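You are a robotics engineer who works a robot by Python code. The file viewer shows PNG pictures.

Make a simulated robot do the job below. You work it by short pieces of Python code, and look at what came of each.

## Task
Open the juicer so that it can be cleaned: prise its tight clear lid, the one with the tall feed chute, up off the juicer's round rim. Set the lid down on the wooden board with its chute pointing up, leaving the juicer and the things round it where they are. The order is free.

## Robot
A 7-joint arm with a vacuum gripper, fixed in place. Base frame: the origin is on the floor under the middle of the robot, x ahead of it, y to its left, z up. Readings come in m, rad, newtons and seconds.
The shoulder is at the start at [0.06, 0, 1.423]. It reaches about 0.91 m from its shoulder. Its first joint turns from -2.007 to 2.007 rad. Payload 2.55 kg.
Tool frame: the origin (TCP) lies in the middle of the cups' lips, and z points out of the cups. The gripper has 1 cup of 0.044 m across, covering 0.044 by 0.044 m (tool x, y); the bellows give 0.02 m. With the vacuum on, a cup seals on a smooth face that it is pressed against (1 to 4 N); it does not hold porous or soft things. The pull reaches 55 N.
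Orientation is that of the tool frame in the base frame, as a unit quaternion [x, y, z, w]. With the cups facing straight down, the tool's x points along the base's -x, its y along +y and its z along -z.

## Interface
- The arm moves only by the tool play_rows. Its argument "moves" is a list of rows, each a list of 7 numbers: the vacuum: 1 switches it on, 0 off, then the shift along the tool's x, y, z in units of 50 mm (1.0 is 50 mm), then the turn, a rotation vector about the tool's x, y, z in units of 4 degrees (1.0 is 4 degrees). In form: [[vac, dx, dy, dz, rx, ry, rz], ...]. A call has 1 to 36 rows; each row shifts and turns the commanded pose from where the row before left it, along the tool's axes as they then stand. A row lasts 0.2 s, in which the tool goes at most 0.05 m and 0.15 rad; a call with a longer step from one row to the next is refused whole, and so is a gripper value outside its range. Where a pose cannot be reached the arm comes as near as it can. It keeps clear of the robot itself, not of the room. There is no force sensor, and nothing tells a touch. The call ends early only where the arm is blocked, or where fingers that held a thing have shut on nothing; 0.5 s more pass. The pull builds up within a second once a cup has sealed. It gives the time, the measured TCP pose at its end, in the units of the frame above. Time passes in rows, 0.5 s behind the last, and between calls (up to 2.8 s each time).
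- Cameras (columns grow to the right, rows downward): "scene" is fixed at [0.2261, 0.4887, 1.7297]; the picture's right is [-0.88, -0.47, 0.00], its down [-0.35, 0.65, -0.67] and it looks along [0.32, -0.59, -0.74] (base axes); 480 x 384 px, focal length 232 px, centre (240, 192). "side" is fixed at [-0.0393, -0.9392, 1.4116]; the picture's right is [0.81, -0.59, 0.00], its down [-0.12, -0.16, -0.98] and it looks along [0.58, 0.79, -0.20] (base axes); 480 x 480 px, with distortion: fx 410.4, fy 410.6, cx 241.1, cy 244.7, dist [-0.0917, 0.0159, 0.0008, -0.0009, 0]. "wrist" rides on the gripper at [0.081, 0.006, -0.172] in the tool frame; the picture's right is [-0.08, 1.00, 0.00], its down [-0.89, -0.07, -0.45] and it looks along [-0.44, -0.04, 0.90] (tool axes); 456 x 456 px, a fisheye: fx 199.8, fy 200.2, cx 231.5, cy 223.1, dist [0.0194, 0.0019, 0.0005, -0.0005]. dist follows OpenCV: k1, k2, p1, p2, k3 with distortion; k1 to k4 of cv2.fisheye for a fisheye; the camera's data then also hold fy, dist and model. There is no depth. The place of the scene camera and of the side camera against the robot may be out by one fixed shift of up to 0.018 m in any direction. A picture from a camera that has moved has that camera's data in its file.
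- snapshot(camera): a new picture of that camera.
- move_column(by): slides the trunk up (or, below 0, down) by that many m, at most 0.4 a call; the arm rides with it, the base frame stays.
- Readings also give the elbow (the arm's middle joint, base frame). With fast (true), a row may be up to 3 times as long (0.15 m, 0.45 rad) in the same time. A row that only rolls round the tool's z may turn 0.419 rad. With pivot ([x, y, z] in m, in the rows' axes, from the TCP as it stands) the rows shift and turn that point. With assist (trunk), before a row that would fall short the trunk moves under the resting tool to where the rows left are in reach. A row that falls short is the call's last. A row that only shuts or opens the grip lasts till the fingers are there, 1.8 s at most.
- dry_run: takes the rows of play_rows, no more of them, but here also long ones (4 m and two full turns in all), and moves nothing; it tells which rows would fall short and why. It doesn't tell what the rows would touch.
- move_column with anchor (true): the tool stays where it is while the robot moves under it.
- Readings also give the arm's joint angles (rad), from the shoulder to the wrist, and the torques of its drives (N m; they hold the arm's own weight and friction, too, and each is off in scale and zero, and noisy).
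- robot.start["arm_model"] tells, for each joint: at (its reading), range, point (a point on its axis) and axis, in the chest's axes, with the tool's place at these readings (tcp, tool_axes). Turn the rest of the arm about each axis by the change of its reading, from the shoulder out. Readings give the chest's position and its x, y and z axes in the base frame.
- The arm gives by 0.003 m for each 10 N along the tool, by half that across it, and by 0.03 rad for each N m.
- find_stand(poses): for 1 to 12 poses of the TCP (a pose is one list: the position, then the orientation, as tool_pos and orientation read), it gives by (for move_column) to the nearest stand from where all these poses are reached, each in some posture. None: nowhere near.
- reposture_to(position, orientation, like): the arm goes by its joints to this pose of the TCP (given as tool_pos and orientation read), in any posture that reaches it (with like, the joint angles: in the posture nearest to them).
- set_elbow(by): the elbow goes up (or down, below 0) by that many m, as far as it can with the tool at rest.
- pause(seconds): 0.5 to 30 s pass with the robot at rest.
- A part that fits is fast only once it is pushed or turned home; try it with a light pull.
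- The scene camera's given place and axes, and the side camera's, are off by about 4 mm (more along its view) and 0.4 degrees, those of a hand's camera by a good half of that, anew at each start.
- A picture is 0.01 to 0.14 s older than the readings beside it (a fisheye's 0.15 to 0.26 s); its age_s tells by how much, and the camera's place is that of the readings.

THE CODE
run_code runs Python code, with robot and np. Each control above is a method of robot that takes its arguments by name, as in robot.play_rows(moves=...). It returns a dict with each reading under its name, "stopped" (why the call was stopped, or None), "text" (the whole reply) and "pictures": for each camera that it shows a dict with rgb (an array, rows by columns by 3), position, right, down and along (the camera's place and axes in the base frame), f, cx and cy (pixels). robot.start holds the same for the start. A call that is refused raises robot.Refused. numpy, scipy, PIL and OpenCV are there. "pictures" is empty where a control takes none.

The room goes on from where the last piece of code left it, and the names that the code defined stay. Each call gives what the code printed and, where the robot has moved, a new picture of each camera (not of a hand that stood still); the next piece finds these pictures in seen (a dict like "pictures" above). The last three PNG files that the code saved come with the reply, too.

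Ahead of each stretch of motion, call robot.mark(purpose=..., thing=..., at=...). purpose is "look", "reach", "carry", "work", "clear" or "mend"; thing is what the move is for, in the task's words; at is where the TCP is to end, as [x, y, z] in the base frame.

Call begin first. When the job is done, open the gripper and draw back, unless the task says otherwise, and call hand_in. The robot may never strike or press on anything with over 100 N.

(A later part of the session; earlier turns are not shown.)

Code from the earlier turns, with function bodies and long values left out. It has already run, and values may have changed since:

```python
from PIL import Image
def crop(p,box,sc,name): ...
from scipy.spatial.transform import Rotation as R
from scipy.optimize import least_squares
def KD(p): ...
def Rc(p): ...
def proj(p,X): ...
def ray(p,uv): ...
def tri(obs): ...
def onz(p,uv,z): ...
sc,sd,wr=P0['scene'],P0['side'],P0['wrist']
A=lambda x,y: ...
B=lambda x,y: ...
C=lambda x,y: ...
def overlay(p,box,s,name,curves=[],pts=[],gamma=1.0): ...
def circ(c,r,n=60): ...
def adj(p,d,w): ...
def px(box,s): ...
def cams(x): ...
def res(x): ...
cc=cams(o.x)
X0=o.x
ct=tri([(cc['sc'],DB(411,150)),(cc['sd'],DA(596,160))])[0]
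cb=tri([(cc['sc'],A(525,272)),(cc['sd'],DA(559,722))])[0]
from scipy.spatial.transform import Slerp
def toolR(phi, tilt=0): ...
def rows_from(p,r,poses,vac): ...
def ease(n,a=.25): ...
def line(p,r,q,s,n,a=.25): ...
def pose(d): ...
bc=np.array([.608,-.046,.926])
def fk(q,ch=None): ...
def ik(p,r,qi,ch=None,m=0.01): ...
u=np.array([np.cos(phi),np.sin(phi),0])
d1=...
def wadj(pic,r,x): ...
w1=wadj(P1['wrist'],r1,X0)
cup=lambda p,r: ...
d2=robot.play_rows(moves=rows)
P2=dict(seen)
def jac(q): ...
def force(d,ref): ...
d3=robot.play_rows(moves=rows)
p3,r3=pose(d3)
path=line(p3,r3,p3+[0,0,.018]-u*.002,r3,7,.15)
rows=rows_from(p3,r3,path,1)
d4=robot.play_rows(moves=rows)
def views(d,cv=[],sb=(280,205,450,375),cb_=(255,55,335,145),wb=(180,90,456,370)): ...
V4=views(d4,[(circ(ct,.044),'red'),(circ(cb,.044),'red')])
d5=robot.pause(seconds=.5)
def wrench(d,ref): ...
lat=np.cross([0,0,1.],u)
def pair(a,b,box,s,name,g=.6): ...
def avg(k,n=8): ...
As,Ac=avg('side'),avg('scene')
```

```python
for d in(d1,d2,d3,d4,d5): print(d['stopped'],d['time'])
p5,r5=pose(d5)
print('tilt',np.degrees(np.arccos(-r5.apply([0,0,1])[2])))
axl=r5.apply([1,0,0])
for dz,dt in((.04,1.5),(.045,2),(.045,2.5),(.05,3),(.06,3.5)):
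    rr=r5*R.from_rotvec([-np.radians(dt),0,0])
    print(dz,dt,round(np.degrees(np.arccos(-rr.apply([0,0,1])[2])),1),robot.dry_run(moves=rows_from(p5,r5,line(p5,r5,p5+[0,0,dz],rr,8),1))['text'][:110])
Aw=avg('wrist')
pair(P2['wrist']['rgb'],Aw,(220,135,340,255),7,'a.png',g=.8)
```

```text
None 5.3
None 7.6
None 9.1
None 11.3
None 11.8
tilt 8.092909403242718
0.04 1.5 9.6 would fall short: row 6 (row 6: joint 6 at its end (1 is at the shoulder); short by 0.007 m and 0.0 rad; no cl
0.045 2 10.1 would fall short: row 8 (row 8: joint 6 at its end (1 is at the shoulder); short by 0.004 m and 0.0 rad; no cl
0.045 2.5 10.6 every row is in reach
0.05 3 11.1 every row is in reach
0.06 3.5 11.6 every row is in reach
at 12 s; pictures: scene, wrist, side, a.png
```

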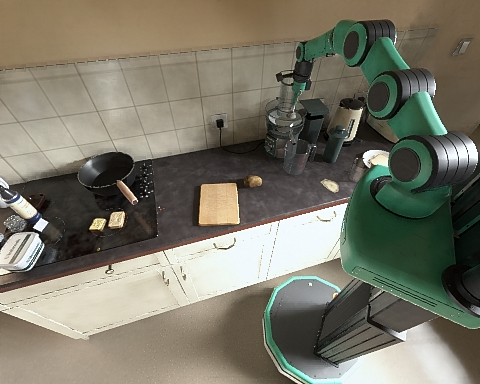

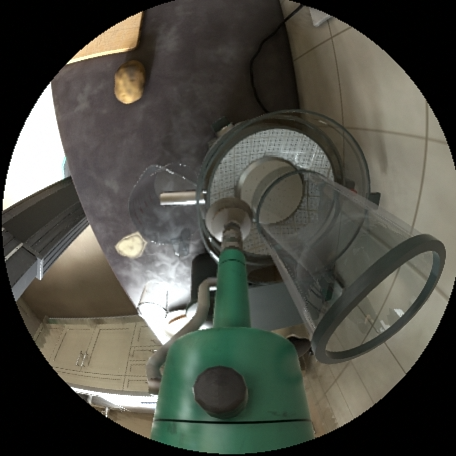

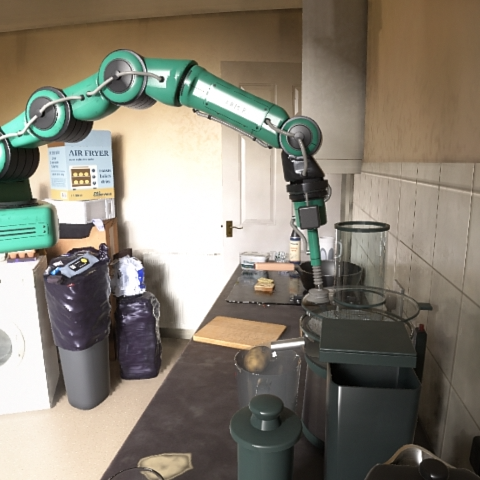

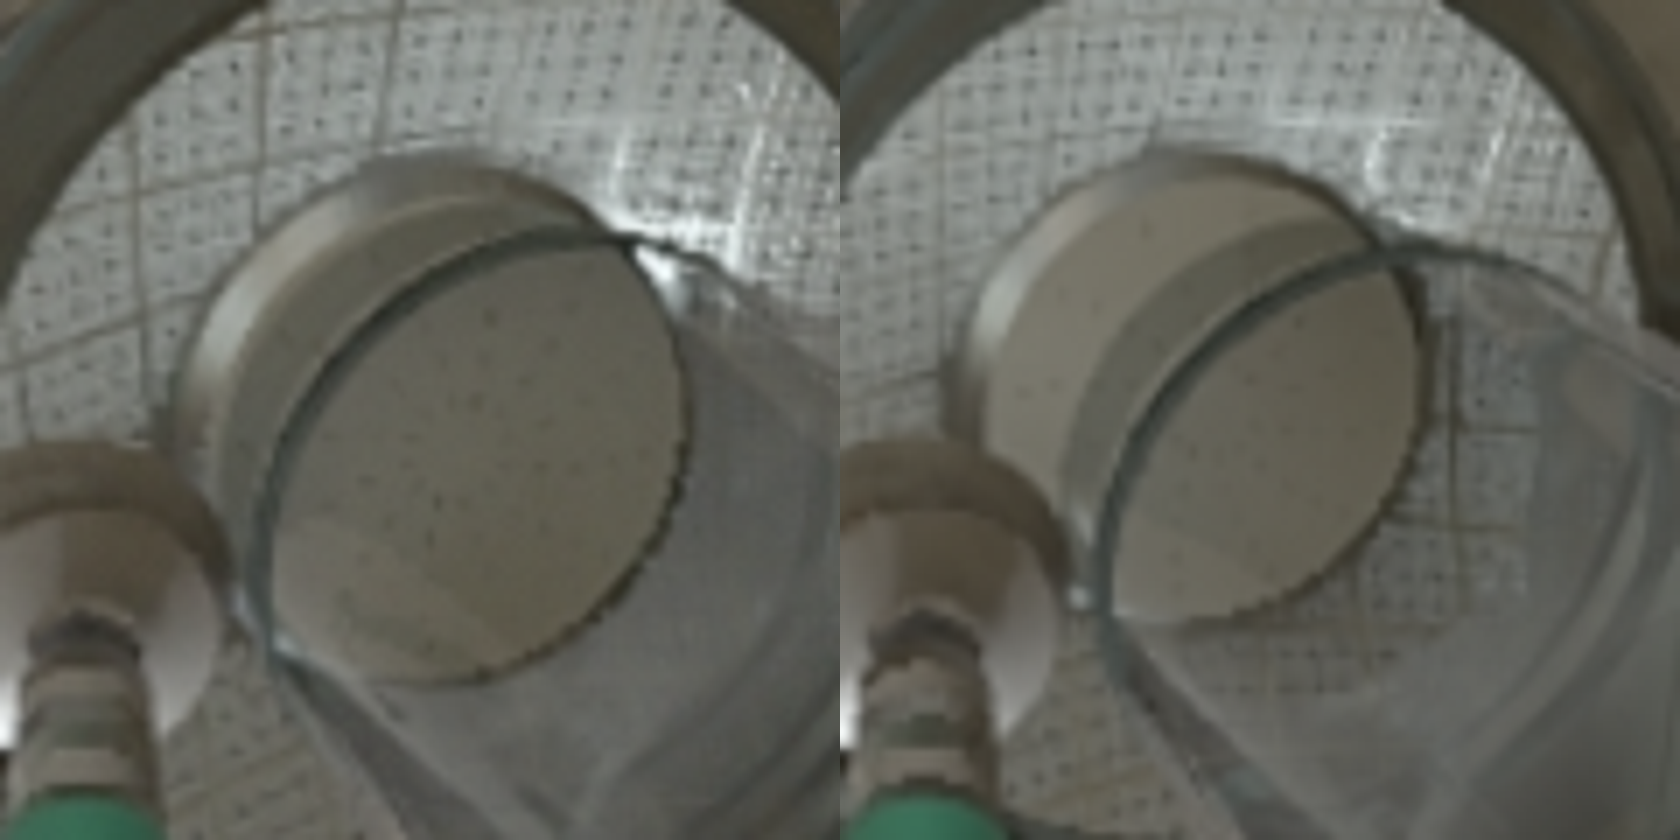

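```python
rr=r5*R.from_rotvec([-np.radians(2.7),0,0])
path=line(p5,r5,p5+[0,0,.045],rr,9,.25)
rows=rows_from(p5,r5,path,1); print(robot.dry_run(moves=rows)['text'])
robot.mark(purpose='carry',thing="lift the clear lid clear of the juicer",at=[float(a) for a in path[-1][0]])
d6=robot.play_rows(moves=rows); print(d6['stopped'],d6['text']); print(force(d6,d1))
V6=views(d6,[],sb=(260,180,460,400),cb_=(250,45,350,175),wb=(150,90,456,400))
```

```text
every row is in reach
None time: 14.2
tool_pos: [0.4695, -0.473, 1.2125]
orientation: [0.933, 0.347, 0.032, 0.088]
joint angles: [0.86, 1.014, -0.117, 1.1, 0.002, 0.965, 1.571]
joint torques: [7.92, 4.34, 6.04, 3.31, -1.75, -1.49, 0.02]
elbow: [0.2387, -0.2103, 1.575]
joints allow a turn about the tool's z of: [1.396, -4.538]
trunk travel left (down, up): [-0.975, 0.015]
chest position: [-0.003, 0.0059, 1.4229]
chest axes: [[1.0, 0.0, 0.0016], [0.0, 1.0, -0.004], [-0.0016, 0.004, 1.0]]
[  1.69554377 -20.51929911 -43.30753349]
at 14 s; pictures: scene, wrist, side, a.png, b.png, c.png
```

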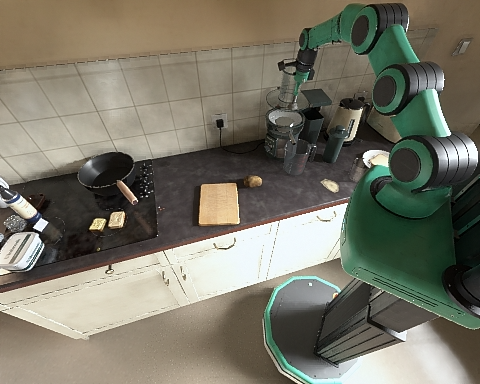

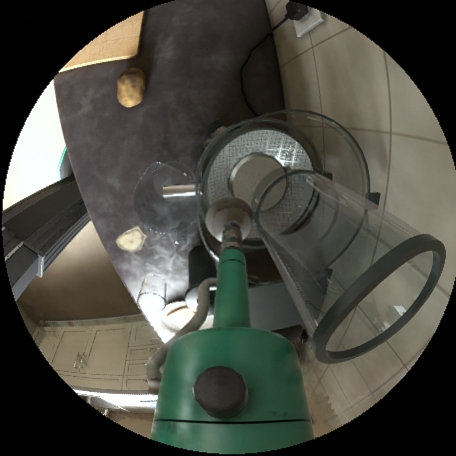

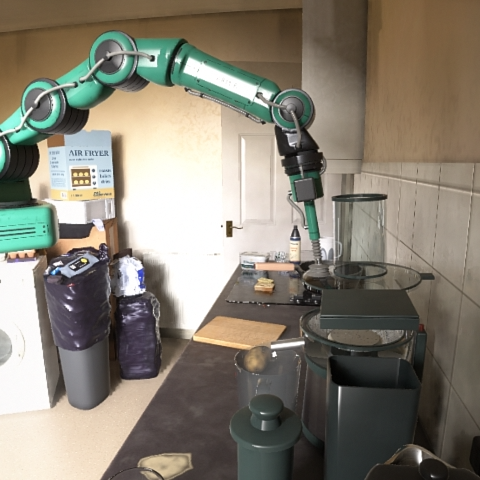

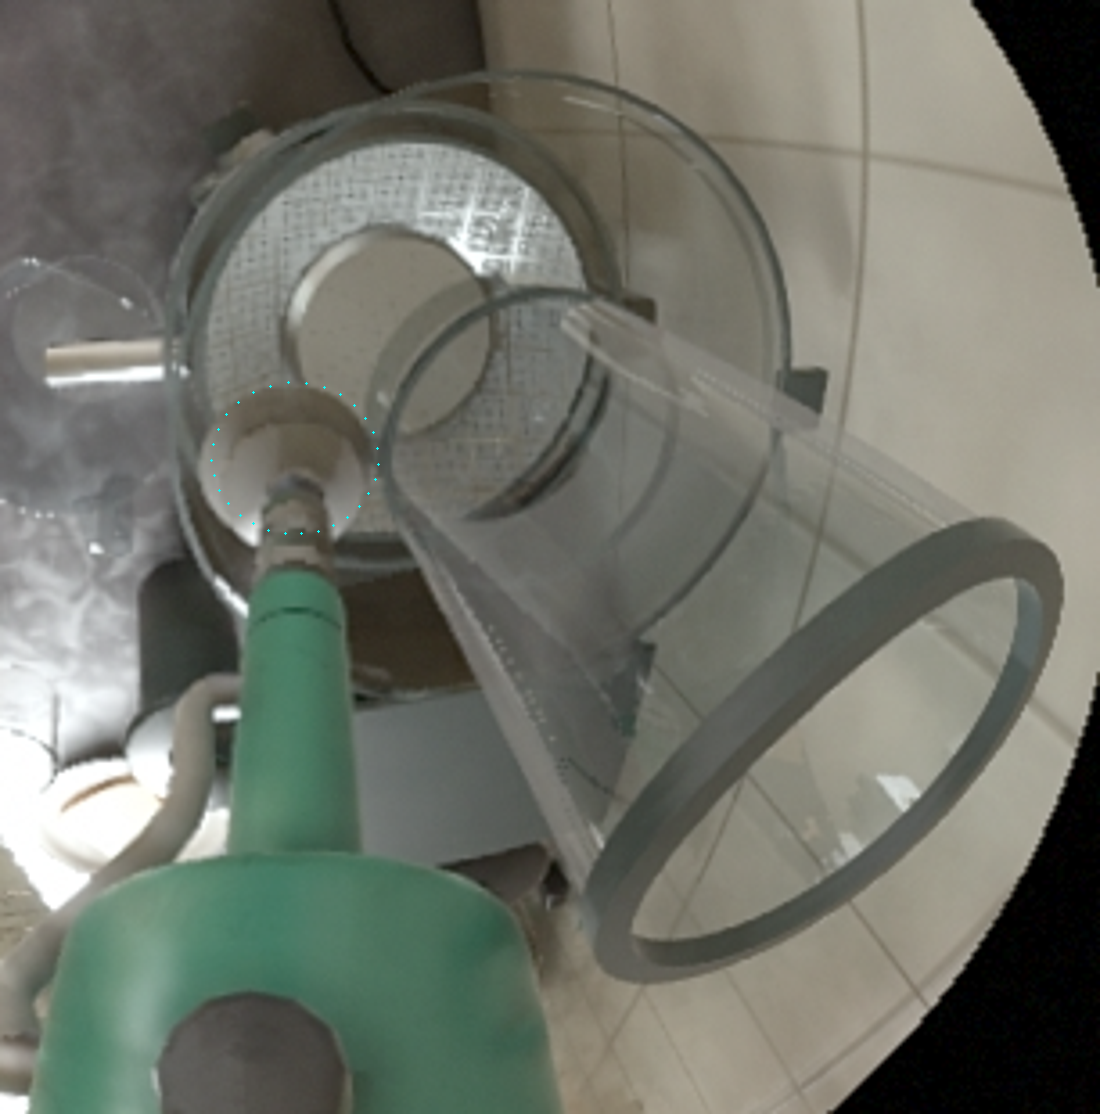

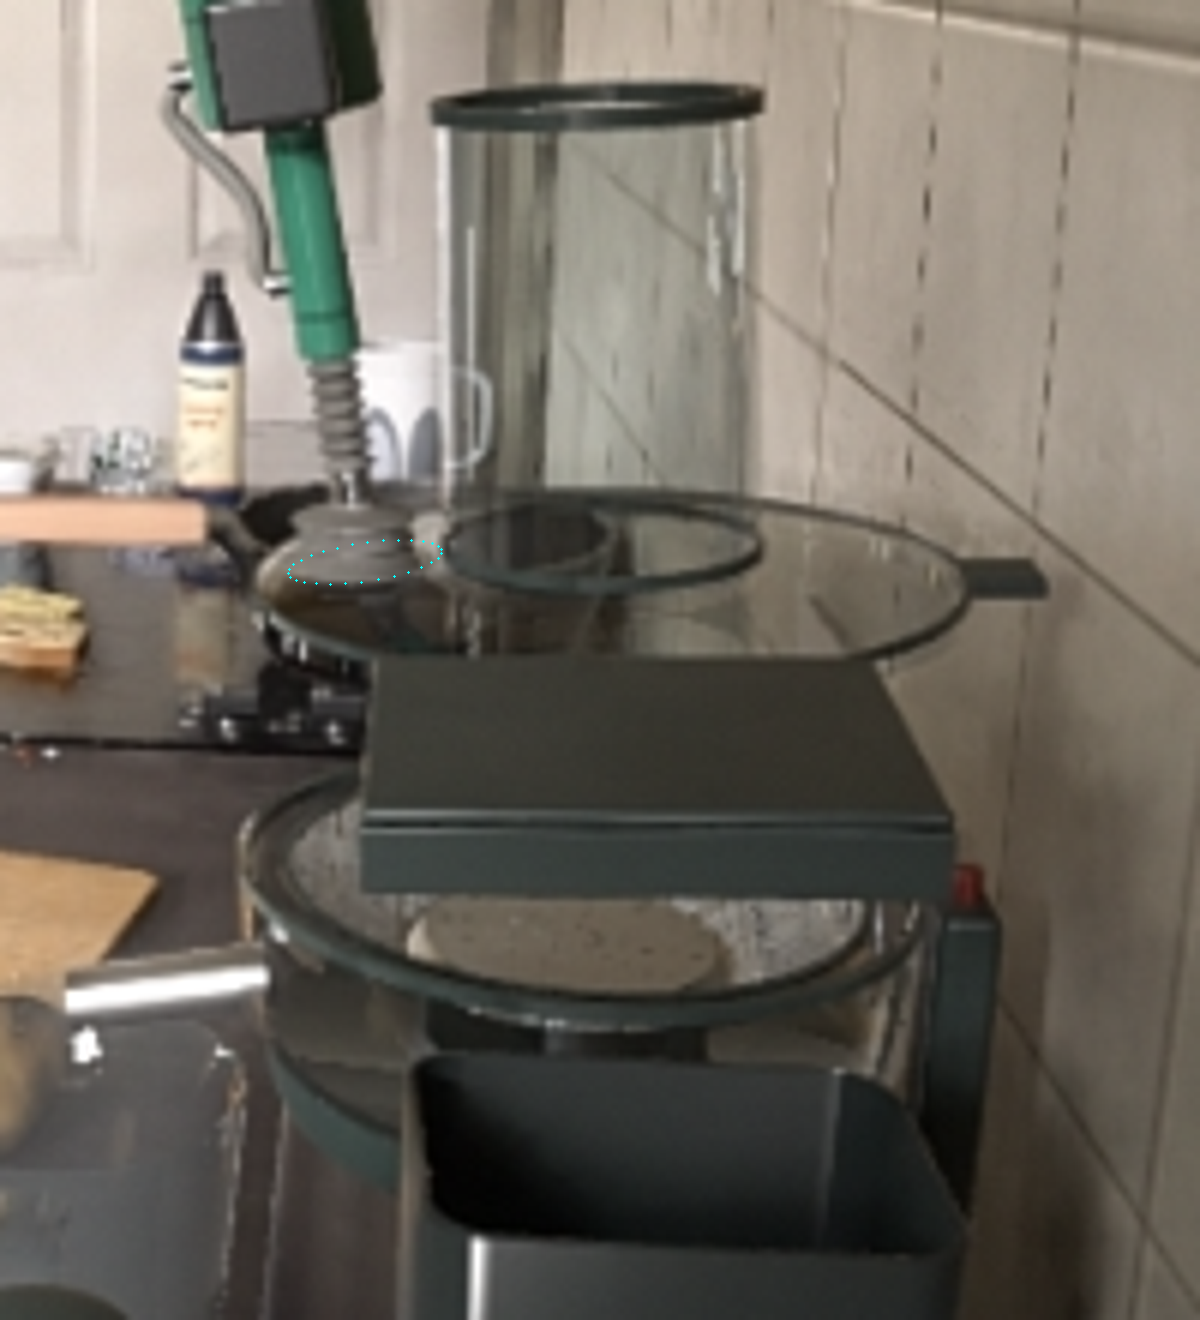

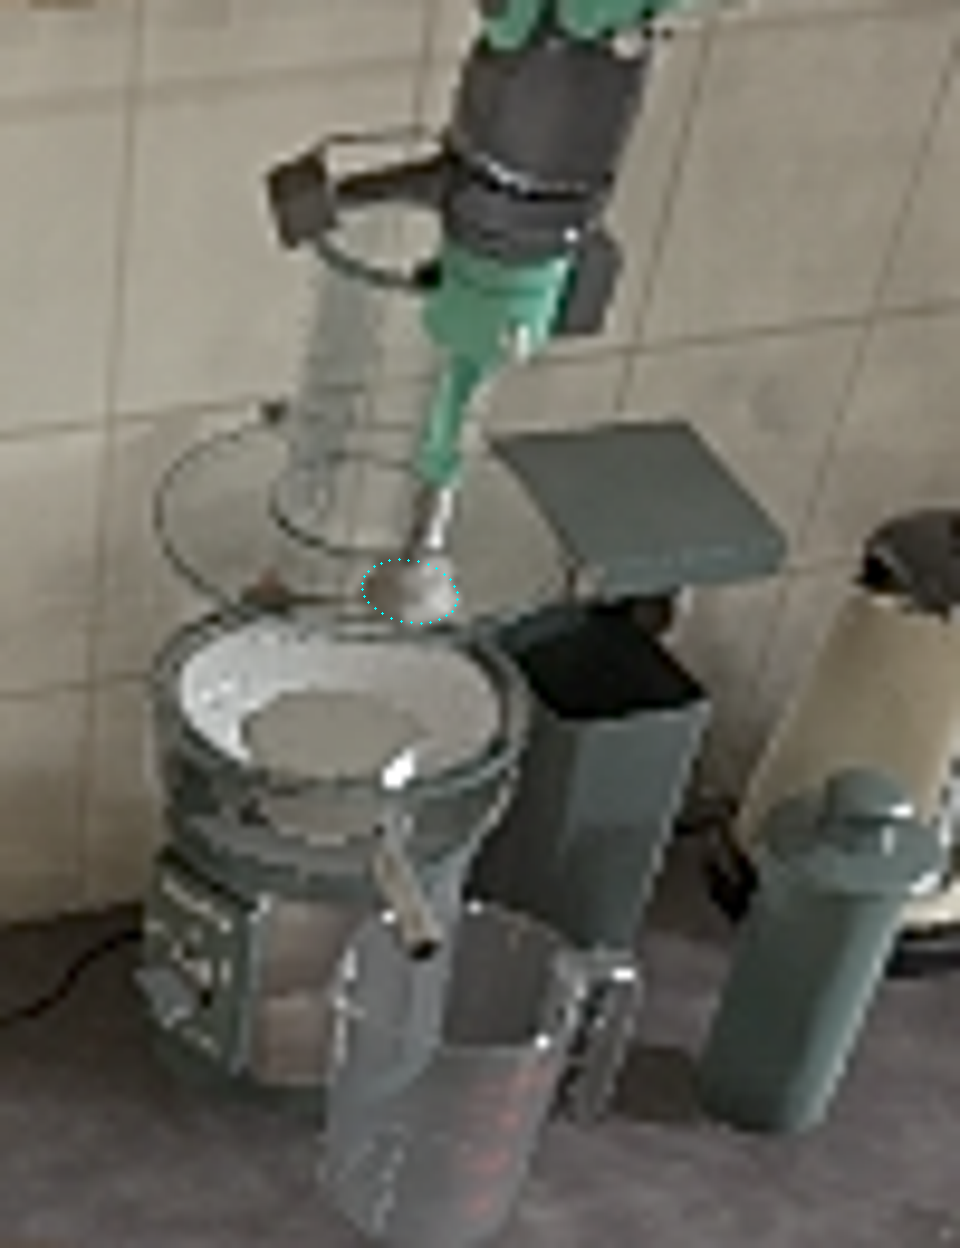

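```python
p6,r6=pose(d6)
W6=dict(V6[0],rgb=avg('wrist').astype(np.uint8)); S6=dict(V6[1],rgb=avg('side').astype(np.uint8)); C6=dict(V6[2],rgb=avg('scene').astype(np.uint8))
PA=px((260,280),4.5); PB=px((255,80),10); W1=px((190,90),5)
h_nf=tri([(cc['sd'],PA(304,260)),(w1,W1(326,905))]); h_ef=tri([(cc['sd'],PA(323,411)),(w1,W1(354,1134)),(cc['sc'],PB(712,343))])
h_eb=tri([(cc['sd'],PA(744,429)),(cc['sc'],PB(595,233))]); h_nb=tri([(cc['sd'],PA(665,274)),(cc['sc'],PB(415,266))])
for h in(h_nf,h_ef,h_eb,h_nb): print(h)
overlay(S6,(295,185,445,340),8,'a.png',gamma=.7)
overlay(W6,(190,100,456,370),4.5,'b.png',gamma=.7)
overlay(C6,(255,50,345,125),12,'c.png',gamma=.7)
```

```text
(array([ 0.40528623, -0.55062261,  1.13923912]), [array([ 0., -0.]), array([-0.,  0.])])
(array([ 0.33482235, -0.6230223 ,  1.13930302]), [array([ 0.7, -1.2]), array([-0.3, -2.2]), array([ 0.8, -0.3])])
(array([ 0.41897602, -0.70380679,  1.13722962]), [array([-0.1,  0.1]), array([-0., -0.])])
(array([ 0.49198997, -0.63146242,  1.13628325]), [array([-1. ,  1.2]), array([-0.1, -0.5])])
at 14 s; pictures: a.png, b.png, c.png
```

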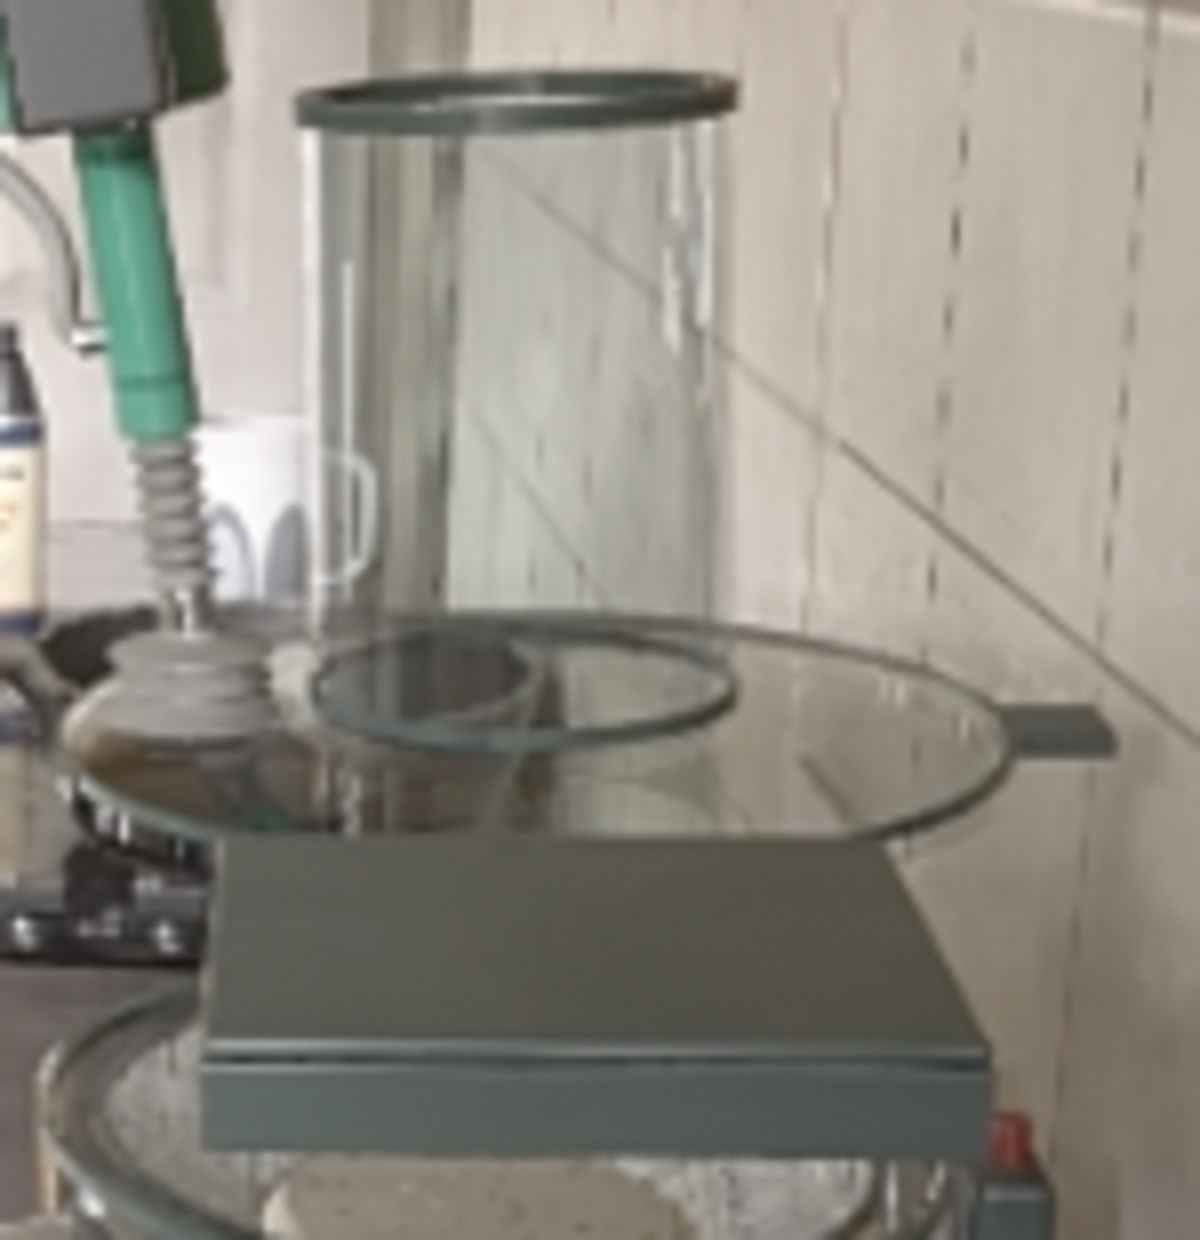

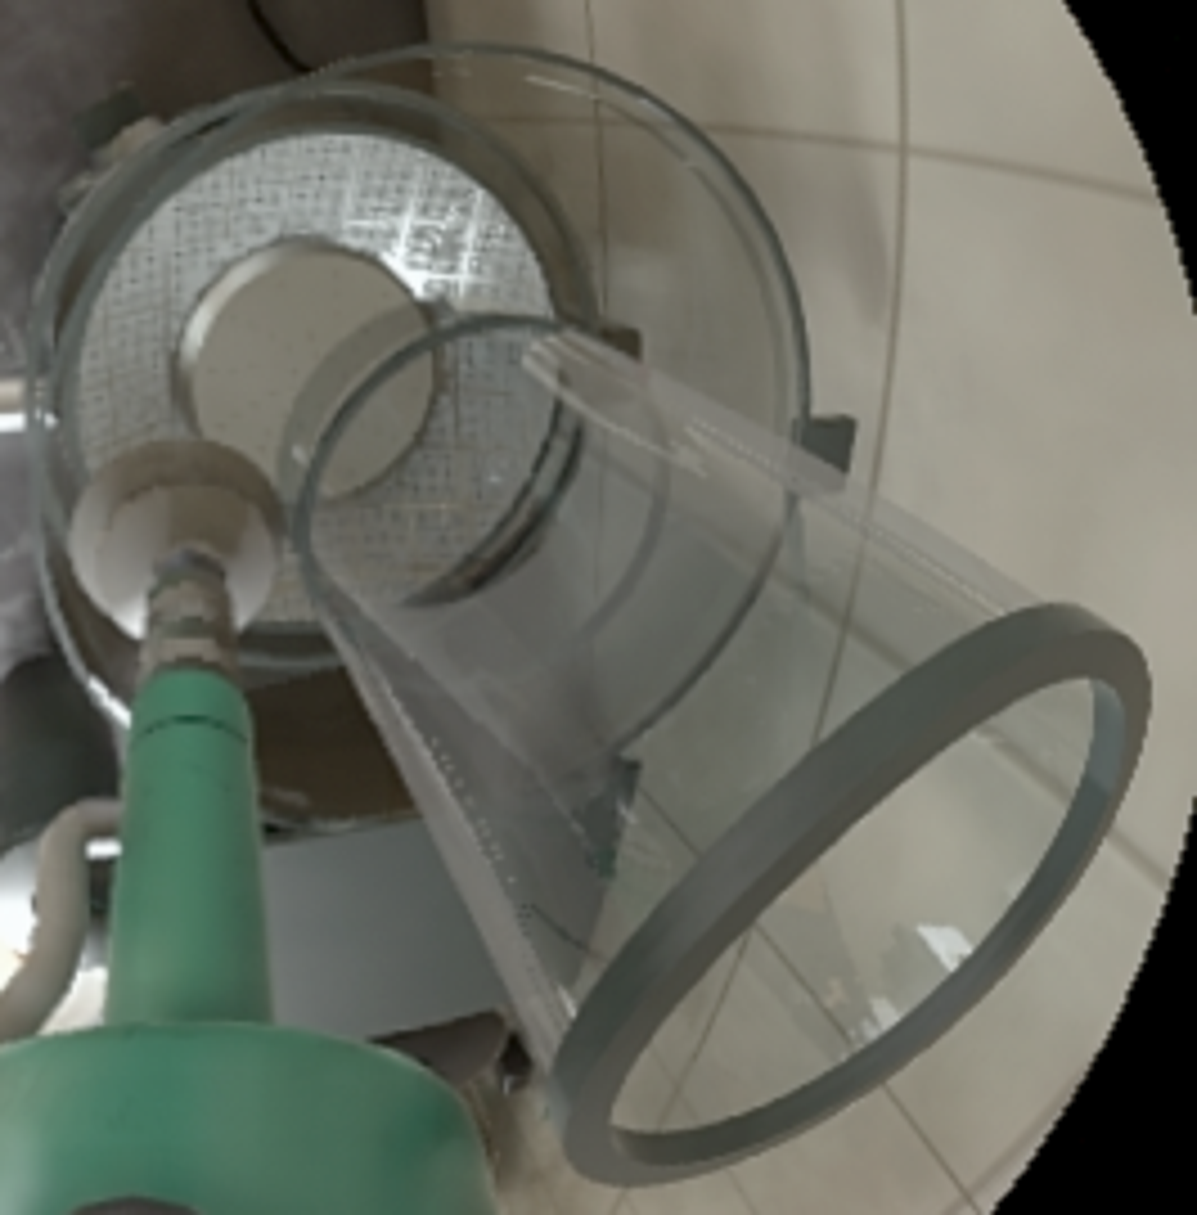

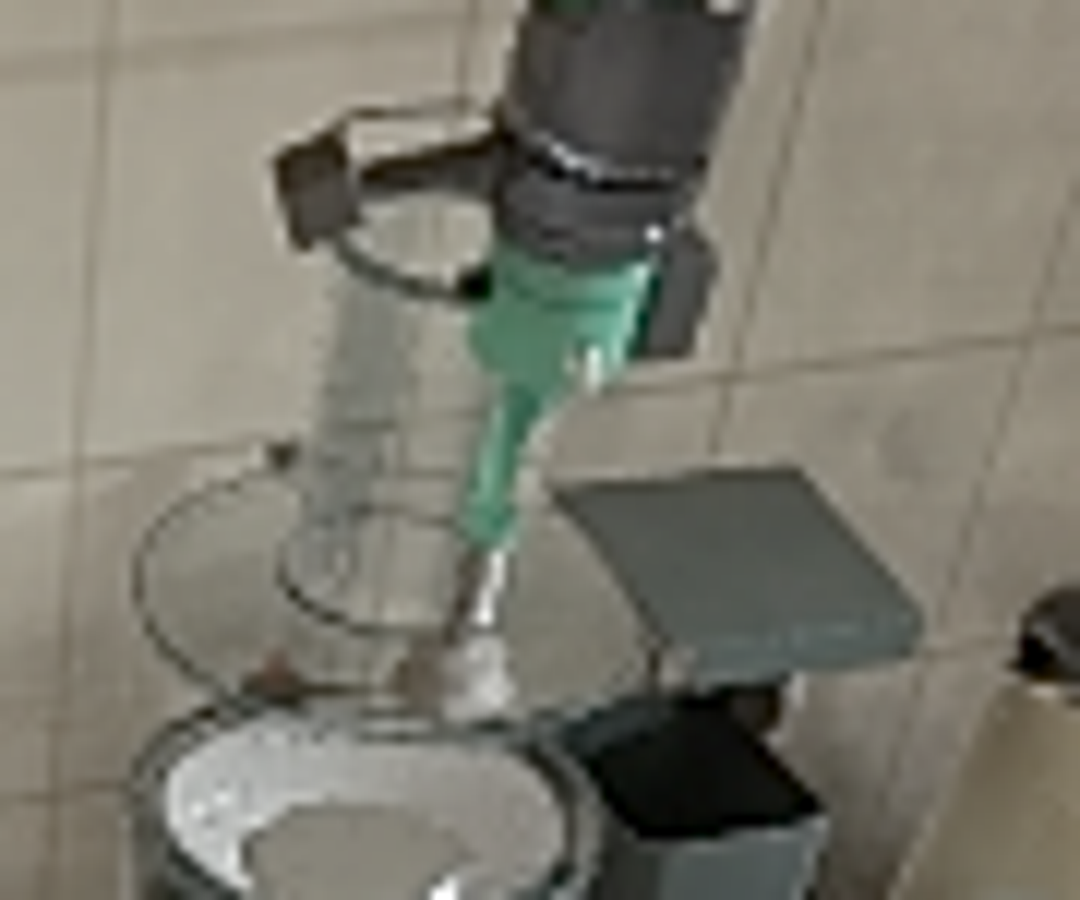

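```python
EA=px((295,185),8); EB=px((190,100),4.5); EC=px((255,50),12)
L0=np.array([.5135,-.5262,1.137])
zz=1.138
mod={'ct':ct,'cb':cb,'nf':onz(cc['sd'],PA(304,260),zz),'ef':onz(cc['sd'],PA(323,411),zz),'eb':onz(cc['sd'],PA(744,429),zz),'nb':onz(cc['sd'],PA(665,274),zz),'tab':np.array([0.5968,-0.6076,1.1327])}
ob=[('ct',S6,EA(517,103)),('cb',S6,EA(524,687)),('nf',S6,EA(224,833)),('ef',S6,EA(203,1043)),('eb',S6,EA(988,1050)),('nb',S6,EA(878,836)),('tab',S6,EA(1100,728)),
    ('nb',C6,EC(548,483)),('eb',C6,EC(795,466)),('ef',C6,EC(922,615)),('tab',C6,EC(280,454)),('nf',W6,EB(265,843))]
def rs(x):
    Q=R.from_rotvec(x[3:]); return np.concatenate([proj(c,x[:3]+Q.apply(mod[k]-L0))[0]-uv for k,c,uv in ob[:-1]])
o=least_squares(rs,np.r_[L0+[0,0,.08],0,0,0]); print(o.x[:3],np.degrees(o.x[3:]),np.round(o.fun,1))
Lp,LR=o.x[:3],R.from_rotvec(o.x[3:])
print('rot about u,lat',np.degrees(o.x[3:])@u,np.degrees(o.x[3:])@lat)
Lt=r6.inv().apply(Lp-p6); LRt=r6.inv()*LR; print('lid in tool',Lt,LRt.apply([0,0,1]))
lcirc=lambda P,Q,r,z,n=60:P+Q.apply(circ([0,0,z],r,n))
cv=[(lcirc(Lp,LR,.097,-.001),'yellow'),(lcirc(Lp,LR,.044,.002),'red'),(lcirc(Lp,LR,.044,.129),'red'),(lcirc(Lp,LR,.0405,-.022),'cyan'),(lcirc(Lp,LR,.088,-.015),'lime')]
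overlay(S6,(295,245,445,340),9,'a.png',cv,gamma=.7)
overlay(W6,(190,100,390,300),6,'b.png',cv,gamma=.7)
e=Lp+LR.apply(mod['ef']-L0)
for dz in(.016,.018,.02): print(dz,(proj(S6,e-[0,0,dz])[0]+.5-[295,185])*8)
im=Image.fromarray(np.clip((S6['rgb'].astype(float)-60)*2.2,0,255).astype(np.uint8)).crop((350,255,440,310)).resize((1350,825),Image.BICUBIC); im.save('c.png')
```

```text
[ 0.51284748 -0.52236855  1.2157183 ] [-1.83094481 -2.77175067 -4.09156286] [ 0.7 -0.7 -0.9  0.8  0.1  0.5  0.2 -0.1 -0.7 -0.3  1.2 -0.1 -0.4 -0.4
 -0.1  0.4 -0.5  0.3  0.4  0.5  0.5 -0.3]
rot about u,lat -0.9028819955518451 3.1968366843951967
lid in tool [0.0005569  0.06514375 0.00908827] [-0.01508983  0.13086659 -0.99128514]
0.016 [ 200.98734649 1137.41908561]
0.018 [ 200.49242652 1149.22554359]
0.02 [ 199.99682445 1161.00973692]
at 14 s; pictures: a.png, b.png, c.png
```

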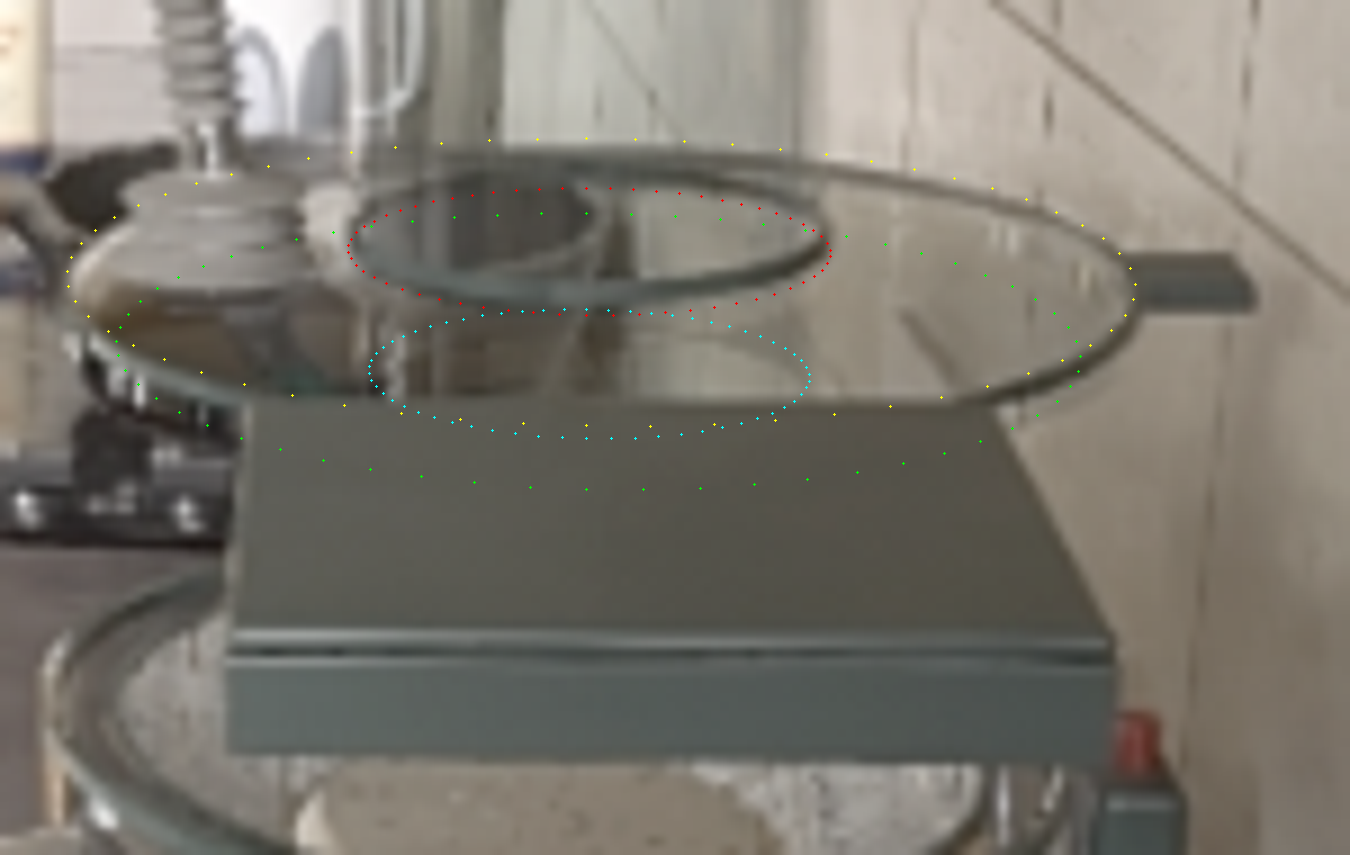

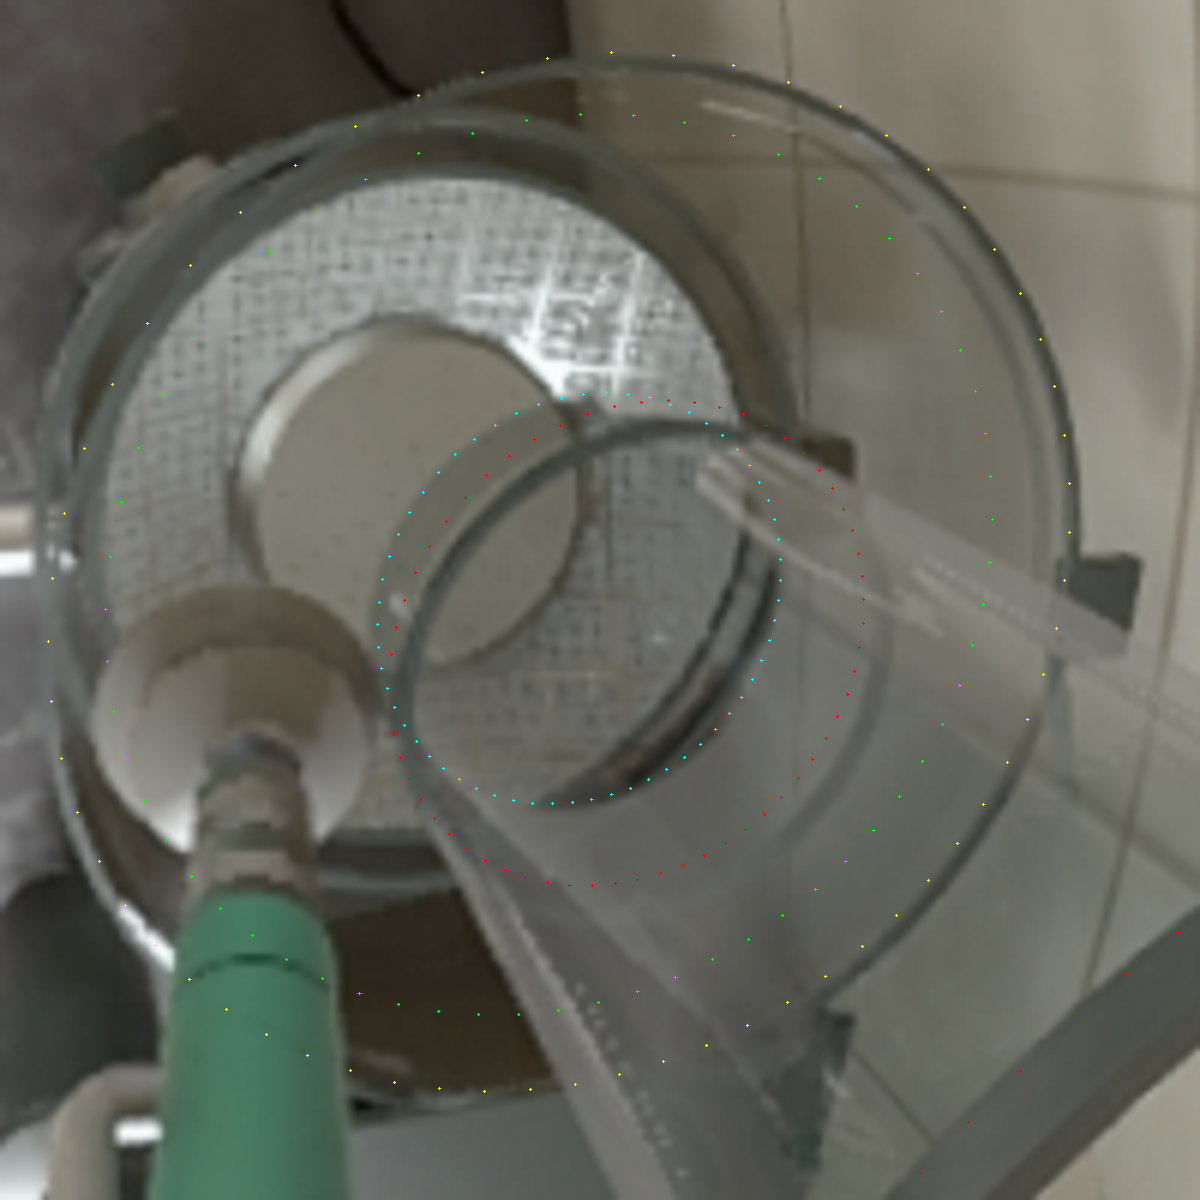

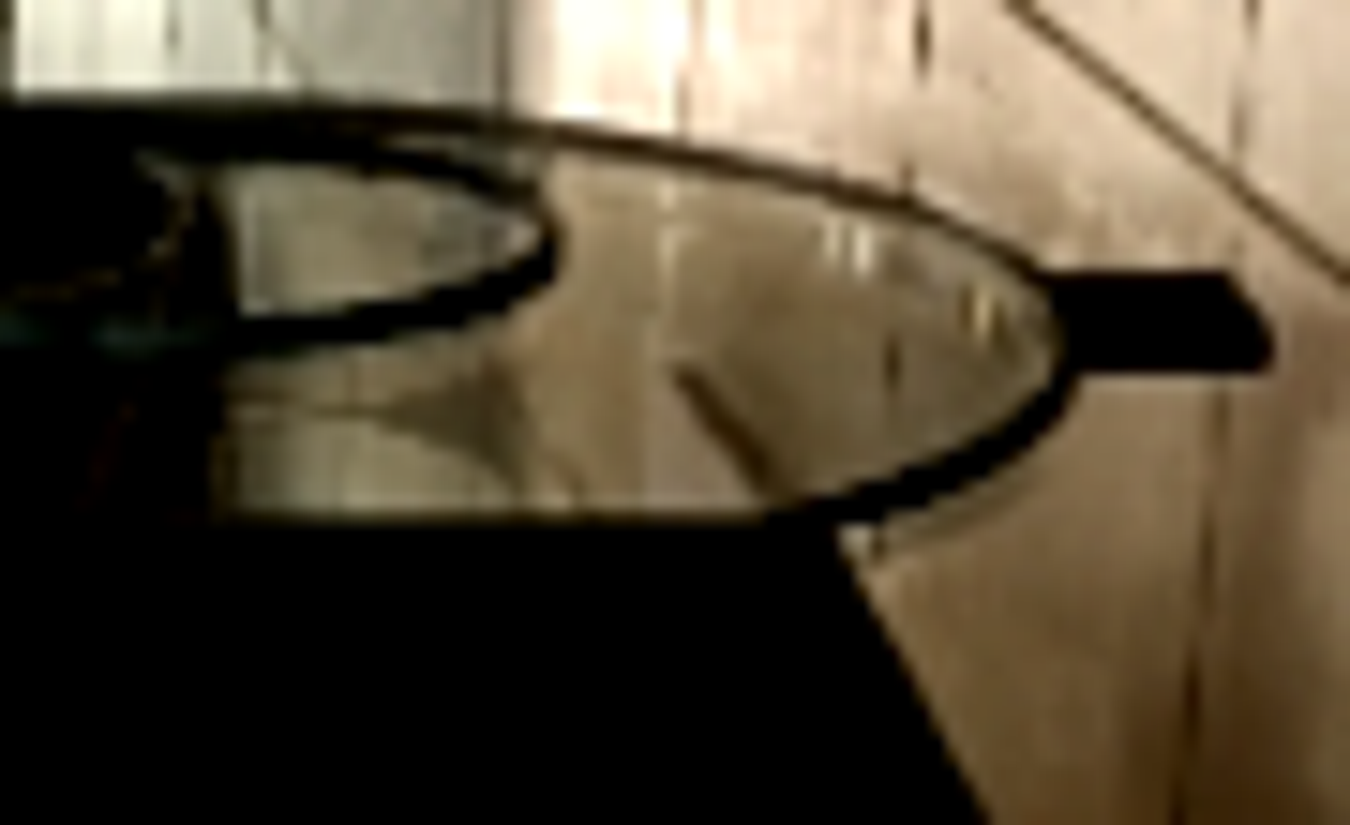

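```python
Bc=np.array([[0.7369,-0.0979],[0.6183,0.0924],[0.4793,0.0066],[0.5977,-0.1843]])
bl=(Bc[0]+Bc[3]-Bc[1]-Bc[2]); bl=np.r_[bl/np.linalg.norm(bl),0]
hd=(mod['ef']+mod['eb'])/2-L0; yaw=np.arctan2(bl[1],bl[0])-np.arctan2(hd[1],hd[0]); print(np.degrees(yaw),np.linalg.norm(hd))
LRg=R.from_rotvec([0,0,yaw]); Lg=bc-bl*.04+[0,0,.025]
Rp=LRg*LRt.inv(); Pp=Lg-Rp.apply(Lt); print(Lg,Pp,Rp.apply([0,0,1]))
hov=Pp+[0,0,.025]
def bez(Ps,t):
    Ps=np.array(Ps,float)
    while len(Ps)>1: Ps=Ps[:-1]*(1-t)+Ps[1:]*t
    return Ps[0]
Ps=[p6,p6+[-.03,.17,.012],[hov[0]-.01,hov[1]-.03,1.25],hov+[0,0,.13],hov]
T=np.linspace(0,1,400); cur=np.array([bez(Ps,t) for t in T]); sl_=np.r_[0,np.cumsum(np.linalg.norm(np.diff(cur,axis=0),axis=1))]; print(sl_[-1])
SL=Slerp([0,1],R.concatenate([r6,Rp])); path=[]
for e in ease(24,.3):
    k=min(1,e/.85); path.append((bez(Ps,np.interp(e*sl_[-1],sl_,T)),SL(k*k*(3-2*k))))
pts=np.vstack([circ([0,0,-.012],.097,24),circ([0,0,-.026],.04,12)]+[[mod[k]-L0-[0,0,.018]] for k in('nf','ef','eb','nb','tab')]+[[hd-[0,0,.018]]])
wn=np.array([.707,-.707,0])
for q,s_ in path:
    X=q+s_.apply(Lt)+(s_*LRt).apply(pts)
    cl=lambda c,rad,top:np.min(np.hypot(np.maximum(0,np.linalg.norm(X[:,:2]-c,axis=1)-rad),np.maximum(0,X[:,2]-top)))
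    print(np.round(q,3),'juicer %.3f jug %.3f potato %.3f wall %.3f'%(cl(L0[:2],.115,1.135),cl([.39,-.40],.08,1.08),cl([.528,-.225],.04,.96),.135-((X-L0)@wn).max()))
rows=rows_from(p6,r6,path,1); print(np.abs(rows).max(0)); print(robot.dry_run(moves=rows)['text'])
print('hob corners',onz(cc['sc'],(157,236),.915),onz(cc['sc'],(152,159),.915))
```

```text
76.90426919235348 0.19459198768889918
[ 0.5868802 -0.0120301  0.951    ] [ 0.53128118 -0.0471744   0.95149233] [ 0.11910043  0.05629259 -0.99128514]
0.5843903449576779
[ 0.469 -0.471  1.213] juicer 0.053 jug 0.118 potato 0.289 wall 0.023
[ 0.468 -0.463  1.213] juicer 0.053 jug 0.118 potato 0.285 wall 0.029
[ 0.466 -0.452  1.214] juicer 0.054 jug 0.116 potato 0.280 wall 0.038
[ 0.465 -0.435  1.215] juicer 0.055 jug 0.113 potato 0.272 wall 0.051
[ 0.464 -0.413  1.217] juicer 0.057 jug 0.113 potato 0.264 wall 0.067
[ 0.464 -0.387  1.218] juicer 0.058 jug 0.114 potato 0.256 wall 0.086
[ 0.465 -0.355  1.22 ] juicer 0.061 jug 0.115 potato 0.250 wall 0.109
[ 0.468 -0.321  1.22 ] juicer 0.065 jug 0.118 potato 0.241 wall 0.136
[ 0.472 -0.286  1.219] juicer 0.068 jug 0.122 potato 0.234 wall 0.146
[ 0.478 -0.252  1.216] juicer 0.065 jug 0.120 potato 0.231 wall 0.149
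[ 0.484 -0.218  1.211] juicer 0.060 jug 0.115 potato 0.225 wall 0.155
[ 0.492 -0.185  1.203] juicer 0.060 jug 0.113 potato 0.217 wall 0.165
[ 0.5   -0.154  1.191] juicer 0.079 jug 0.124 potato 0.205 wall 0.179
[ 0.507 -0.124  1.174] juicer 0.112 jug 0.146 potato 0.194 wall 0.195
[ 0.515 -0.099  1.151] juicer 0.150 jug 0.172 potato 0.175 wall 0.211
[ 0.521 -0.078  1.124] juicer 0.183 jug 0.197 potato 0.152 wall 0.225
[ 0.526 -0.064  1.093] juicer 0.207 jug 0.218 potato 0.130 wall 0.236
[ 0.529 -0.055  1.063] juicer 0.218 jug 0.228 potato 0.110 wall 0.241
[ 0.53  -0.051  1.037] juicer 0.223 jug 0.232 potato 0.093 wall 0.243
[ 0.531 -0.048  1.015] juicer 0.225 jug 0.234 potato 0.082 wall 0.244
[ 0.531 -0.048  0.998] juicer 0.226 jug 0.235 potato 0.076 wall 0.245
[ 0.531 -0.047  0.986] juicer 0.226 jug 0.235 potato 0.074 wall 0.245
[ 0.531 -0.047  0.979] juicer 0.226 jug 0.235 potato 0.074 wall 0.245
[ 0.531 -0.047  0.976] juicer 0.227 jug 0.235 potato 0.074 wall 0.245
[1.         0.68742454 0.39295055 0.64223139 0.05245781 0.31989985
 2.09701861]
every row is in reach
hob corners [0.73643137 0.21271223 0.915     ] [ 1.08020531 -0.13726335  0.915     ]
at 14 s; pictures: scene, wrist, side
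```

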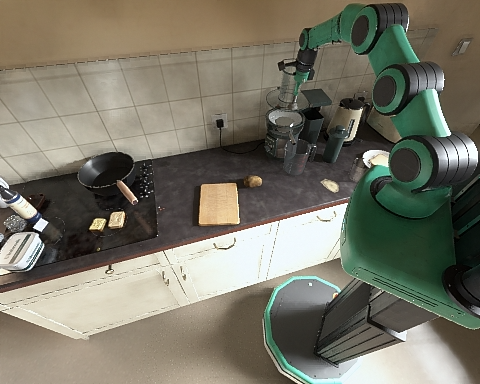

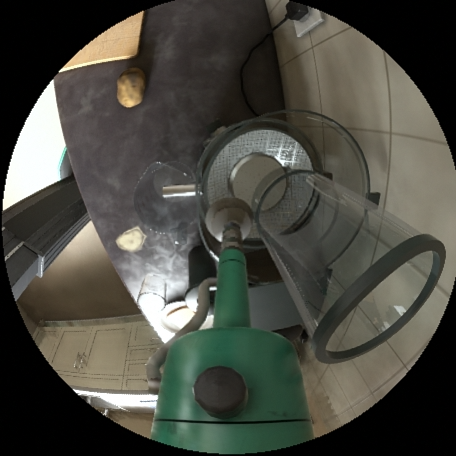

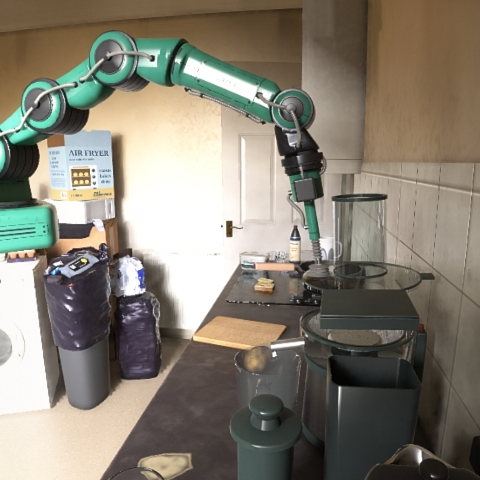

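```python
path=[]
for e in ease(28,.3):
    k=min(1,e/.9); path.append((bez(Ps,np.interp(e*sl_[-1],sl_,T)),SL(k*k*(3-2*k))))
rows=rows_from(p6,r6,path,1); dr=robot.dry_run(moves=rows)['text']; print(dr)
if 'every row' in dr:
    robot.mark(purpose='carry',thing="the clear lid, to the wooden board",at=[float(a) for a in Pp])
    d7=robot.play_rows(moves=rows); print(d7['stopped'],d7['text'],hov)
    p7,r7=pose(d7); Lp7=p7+r7.apply(Lt); LR7=r7*LRt; print(Lp7,LR7.apply([0,0,1]))
    bo=np.vstack([np.linspace(np.r_[Bc[i],.926],np.r_[Bc[(i+1)%4],.926],15) for i in range(4)])
    cv=[(lcirc(Lp7,LR7,.097,-.001),'yellow'),(lcirc(Lp7,LR7,.044,.129),'red'),(lcirc(Lp7,LR7,.0405,-.025),'lime'),(bo,'blue')]
    V7=views(d7,cv,sb=(175,240,315,370),cb_=(175,135,275,240),wb=(130,60,456,400))
```

```text
every row is in reach
None time: 20.8
tool_pos: [0.5339, -0.0522, 0.9755]
orientation: [0.485, 0.872, 0.054, 0.038]
joint angles: [0.155, 1.005, 0.255, 1.475, 0.251, 0.311, 0.621]
joint torques: [1.64, -2.87, -1.59, -2.1, -0.09, -3.13, 0.13]
elbow: [0.3482, -0.0418, 1.5216]
joints allow a turn about the tool's z of: [2.443, -3.665]
trunk travel left (down, up): [-0.975, 0.015]
chest position: [-0.0037, 0.0019, 1.4221]
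chest axes: [[1.0, 0.0, 0.0029], [0.0, 1.0, -0.0015], [-0.0029, 0.0015, 1.0]] [ 0.53128118 -0.0471744   0.97649233]
[ 0.58952063 -0.01708974  0.97501969] [ 4.83943774e-04 -1.10890892e-03  9.99999268e-01]
at 21 s; pictures: scene, wrist, side, a.png, b.png, c.png
```

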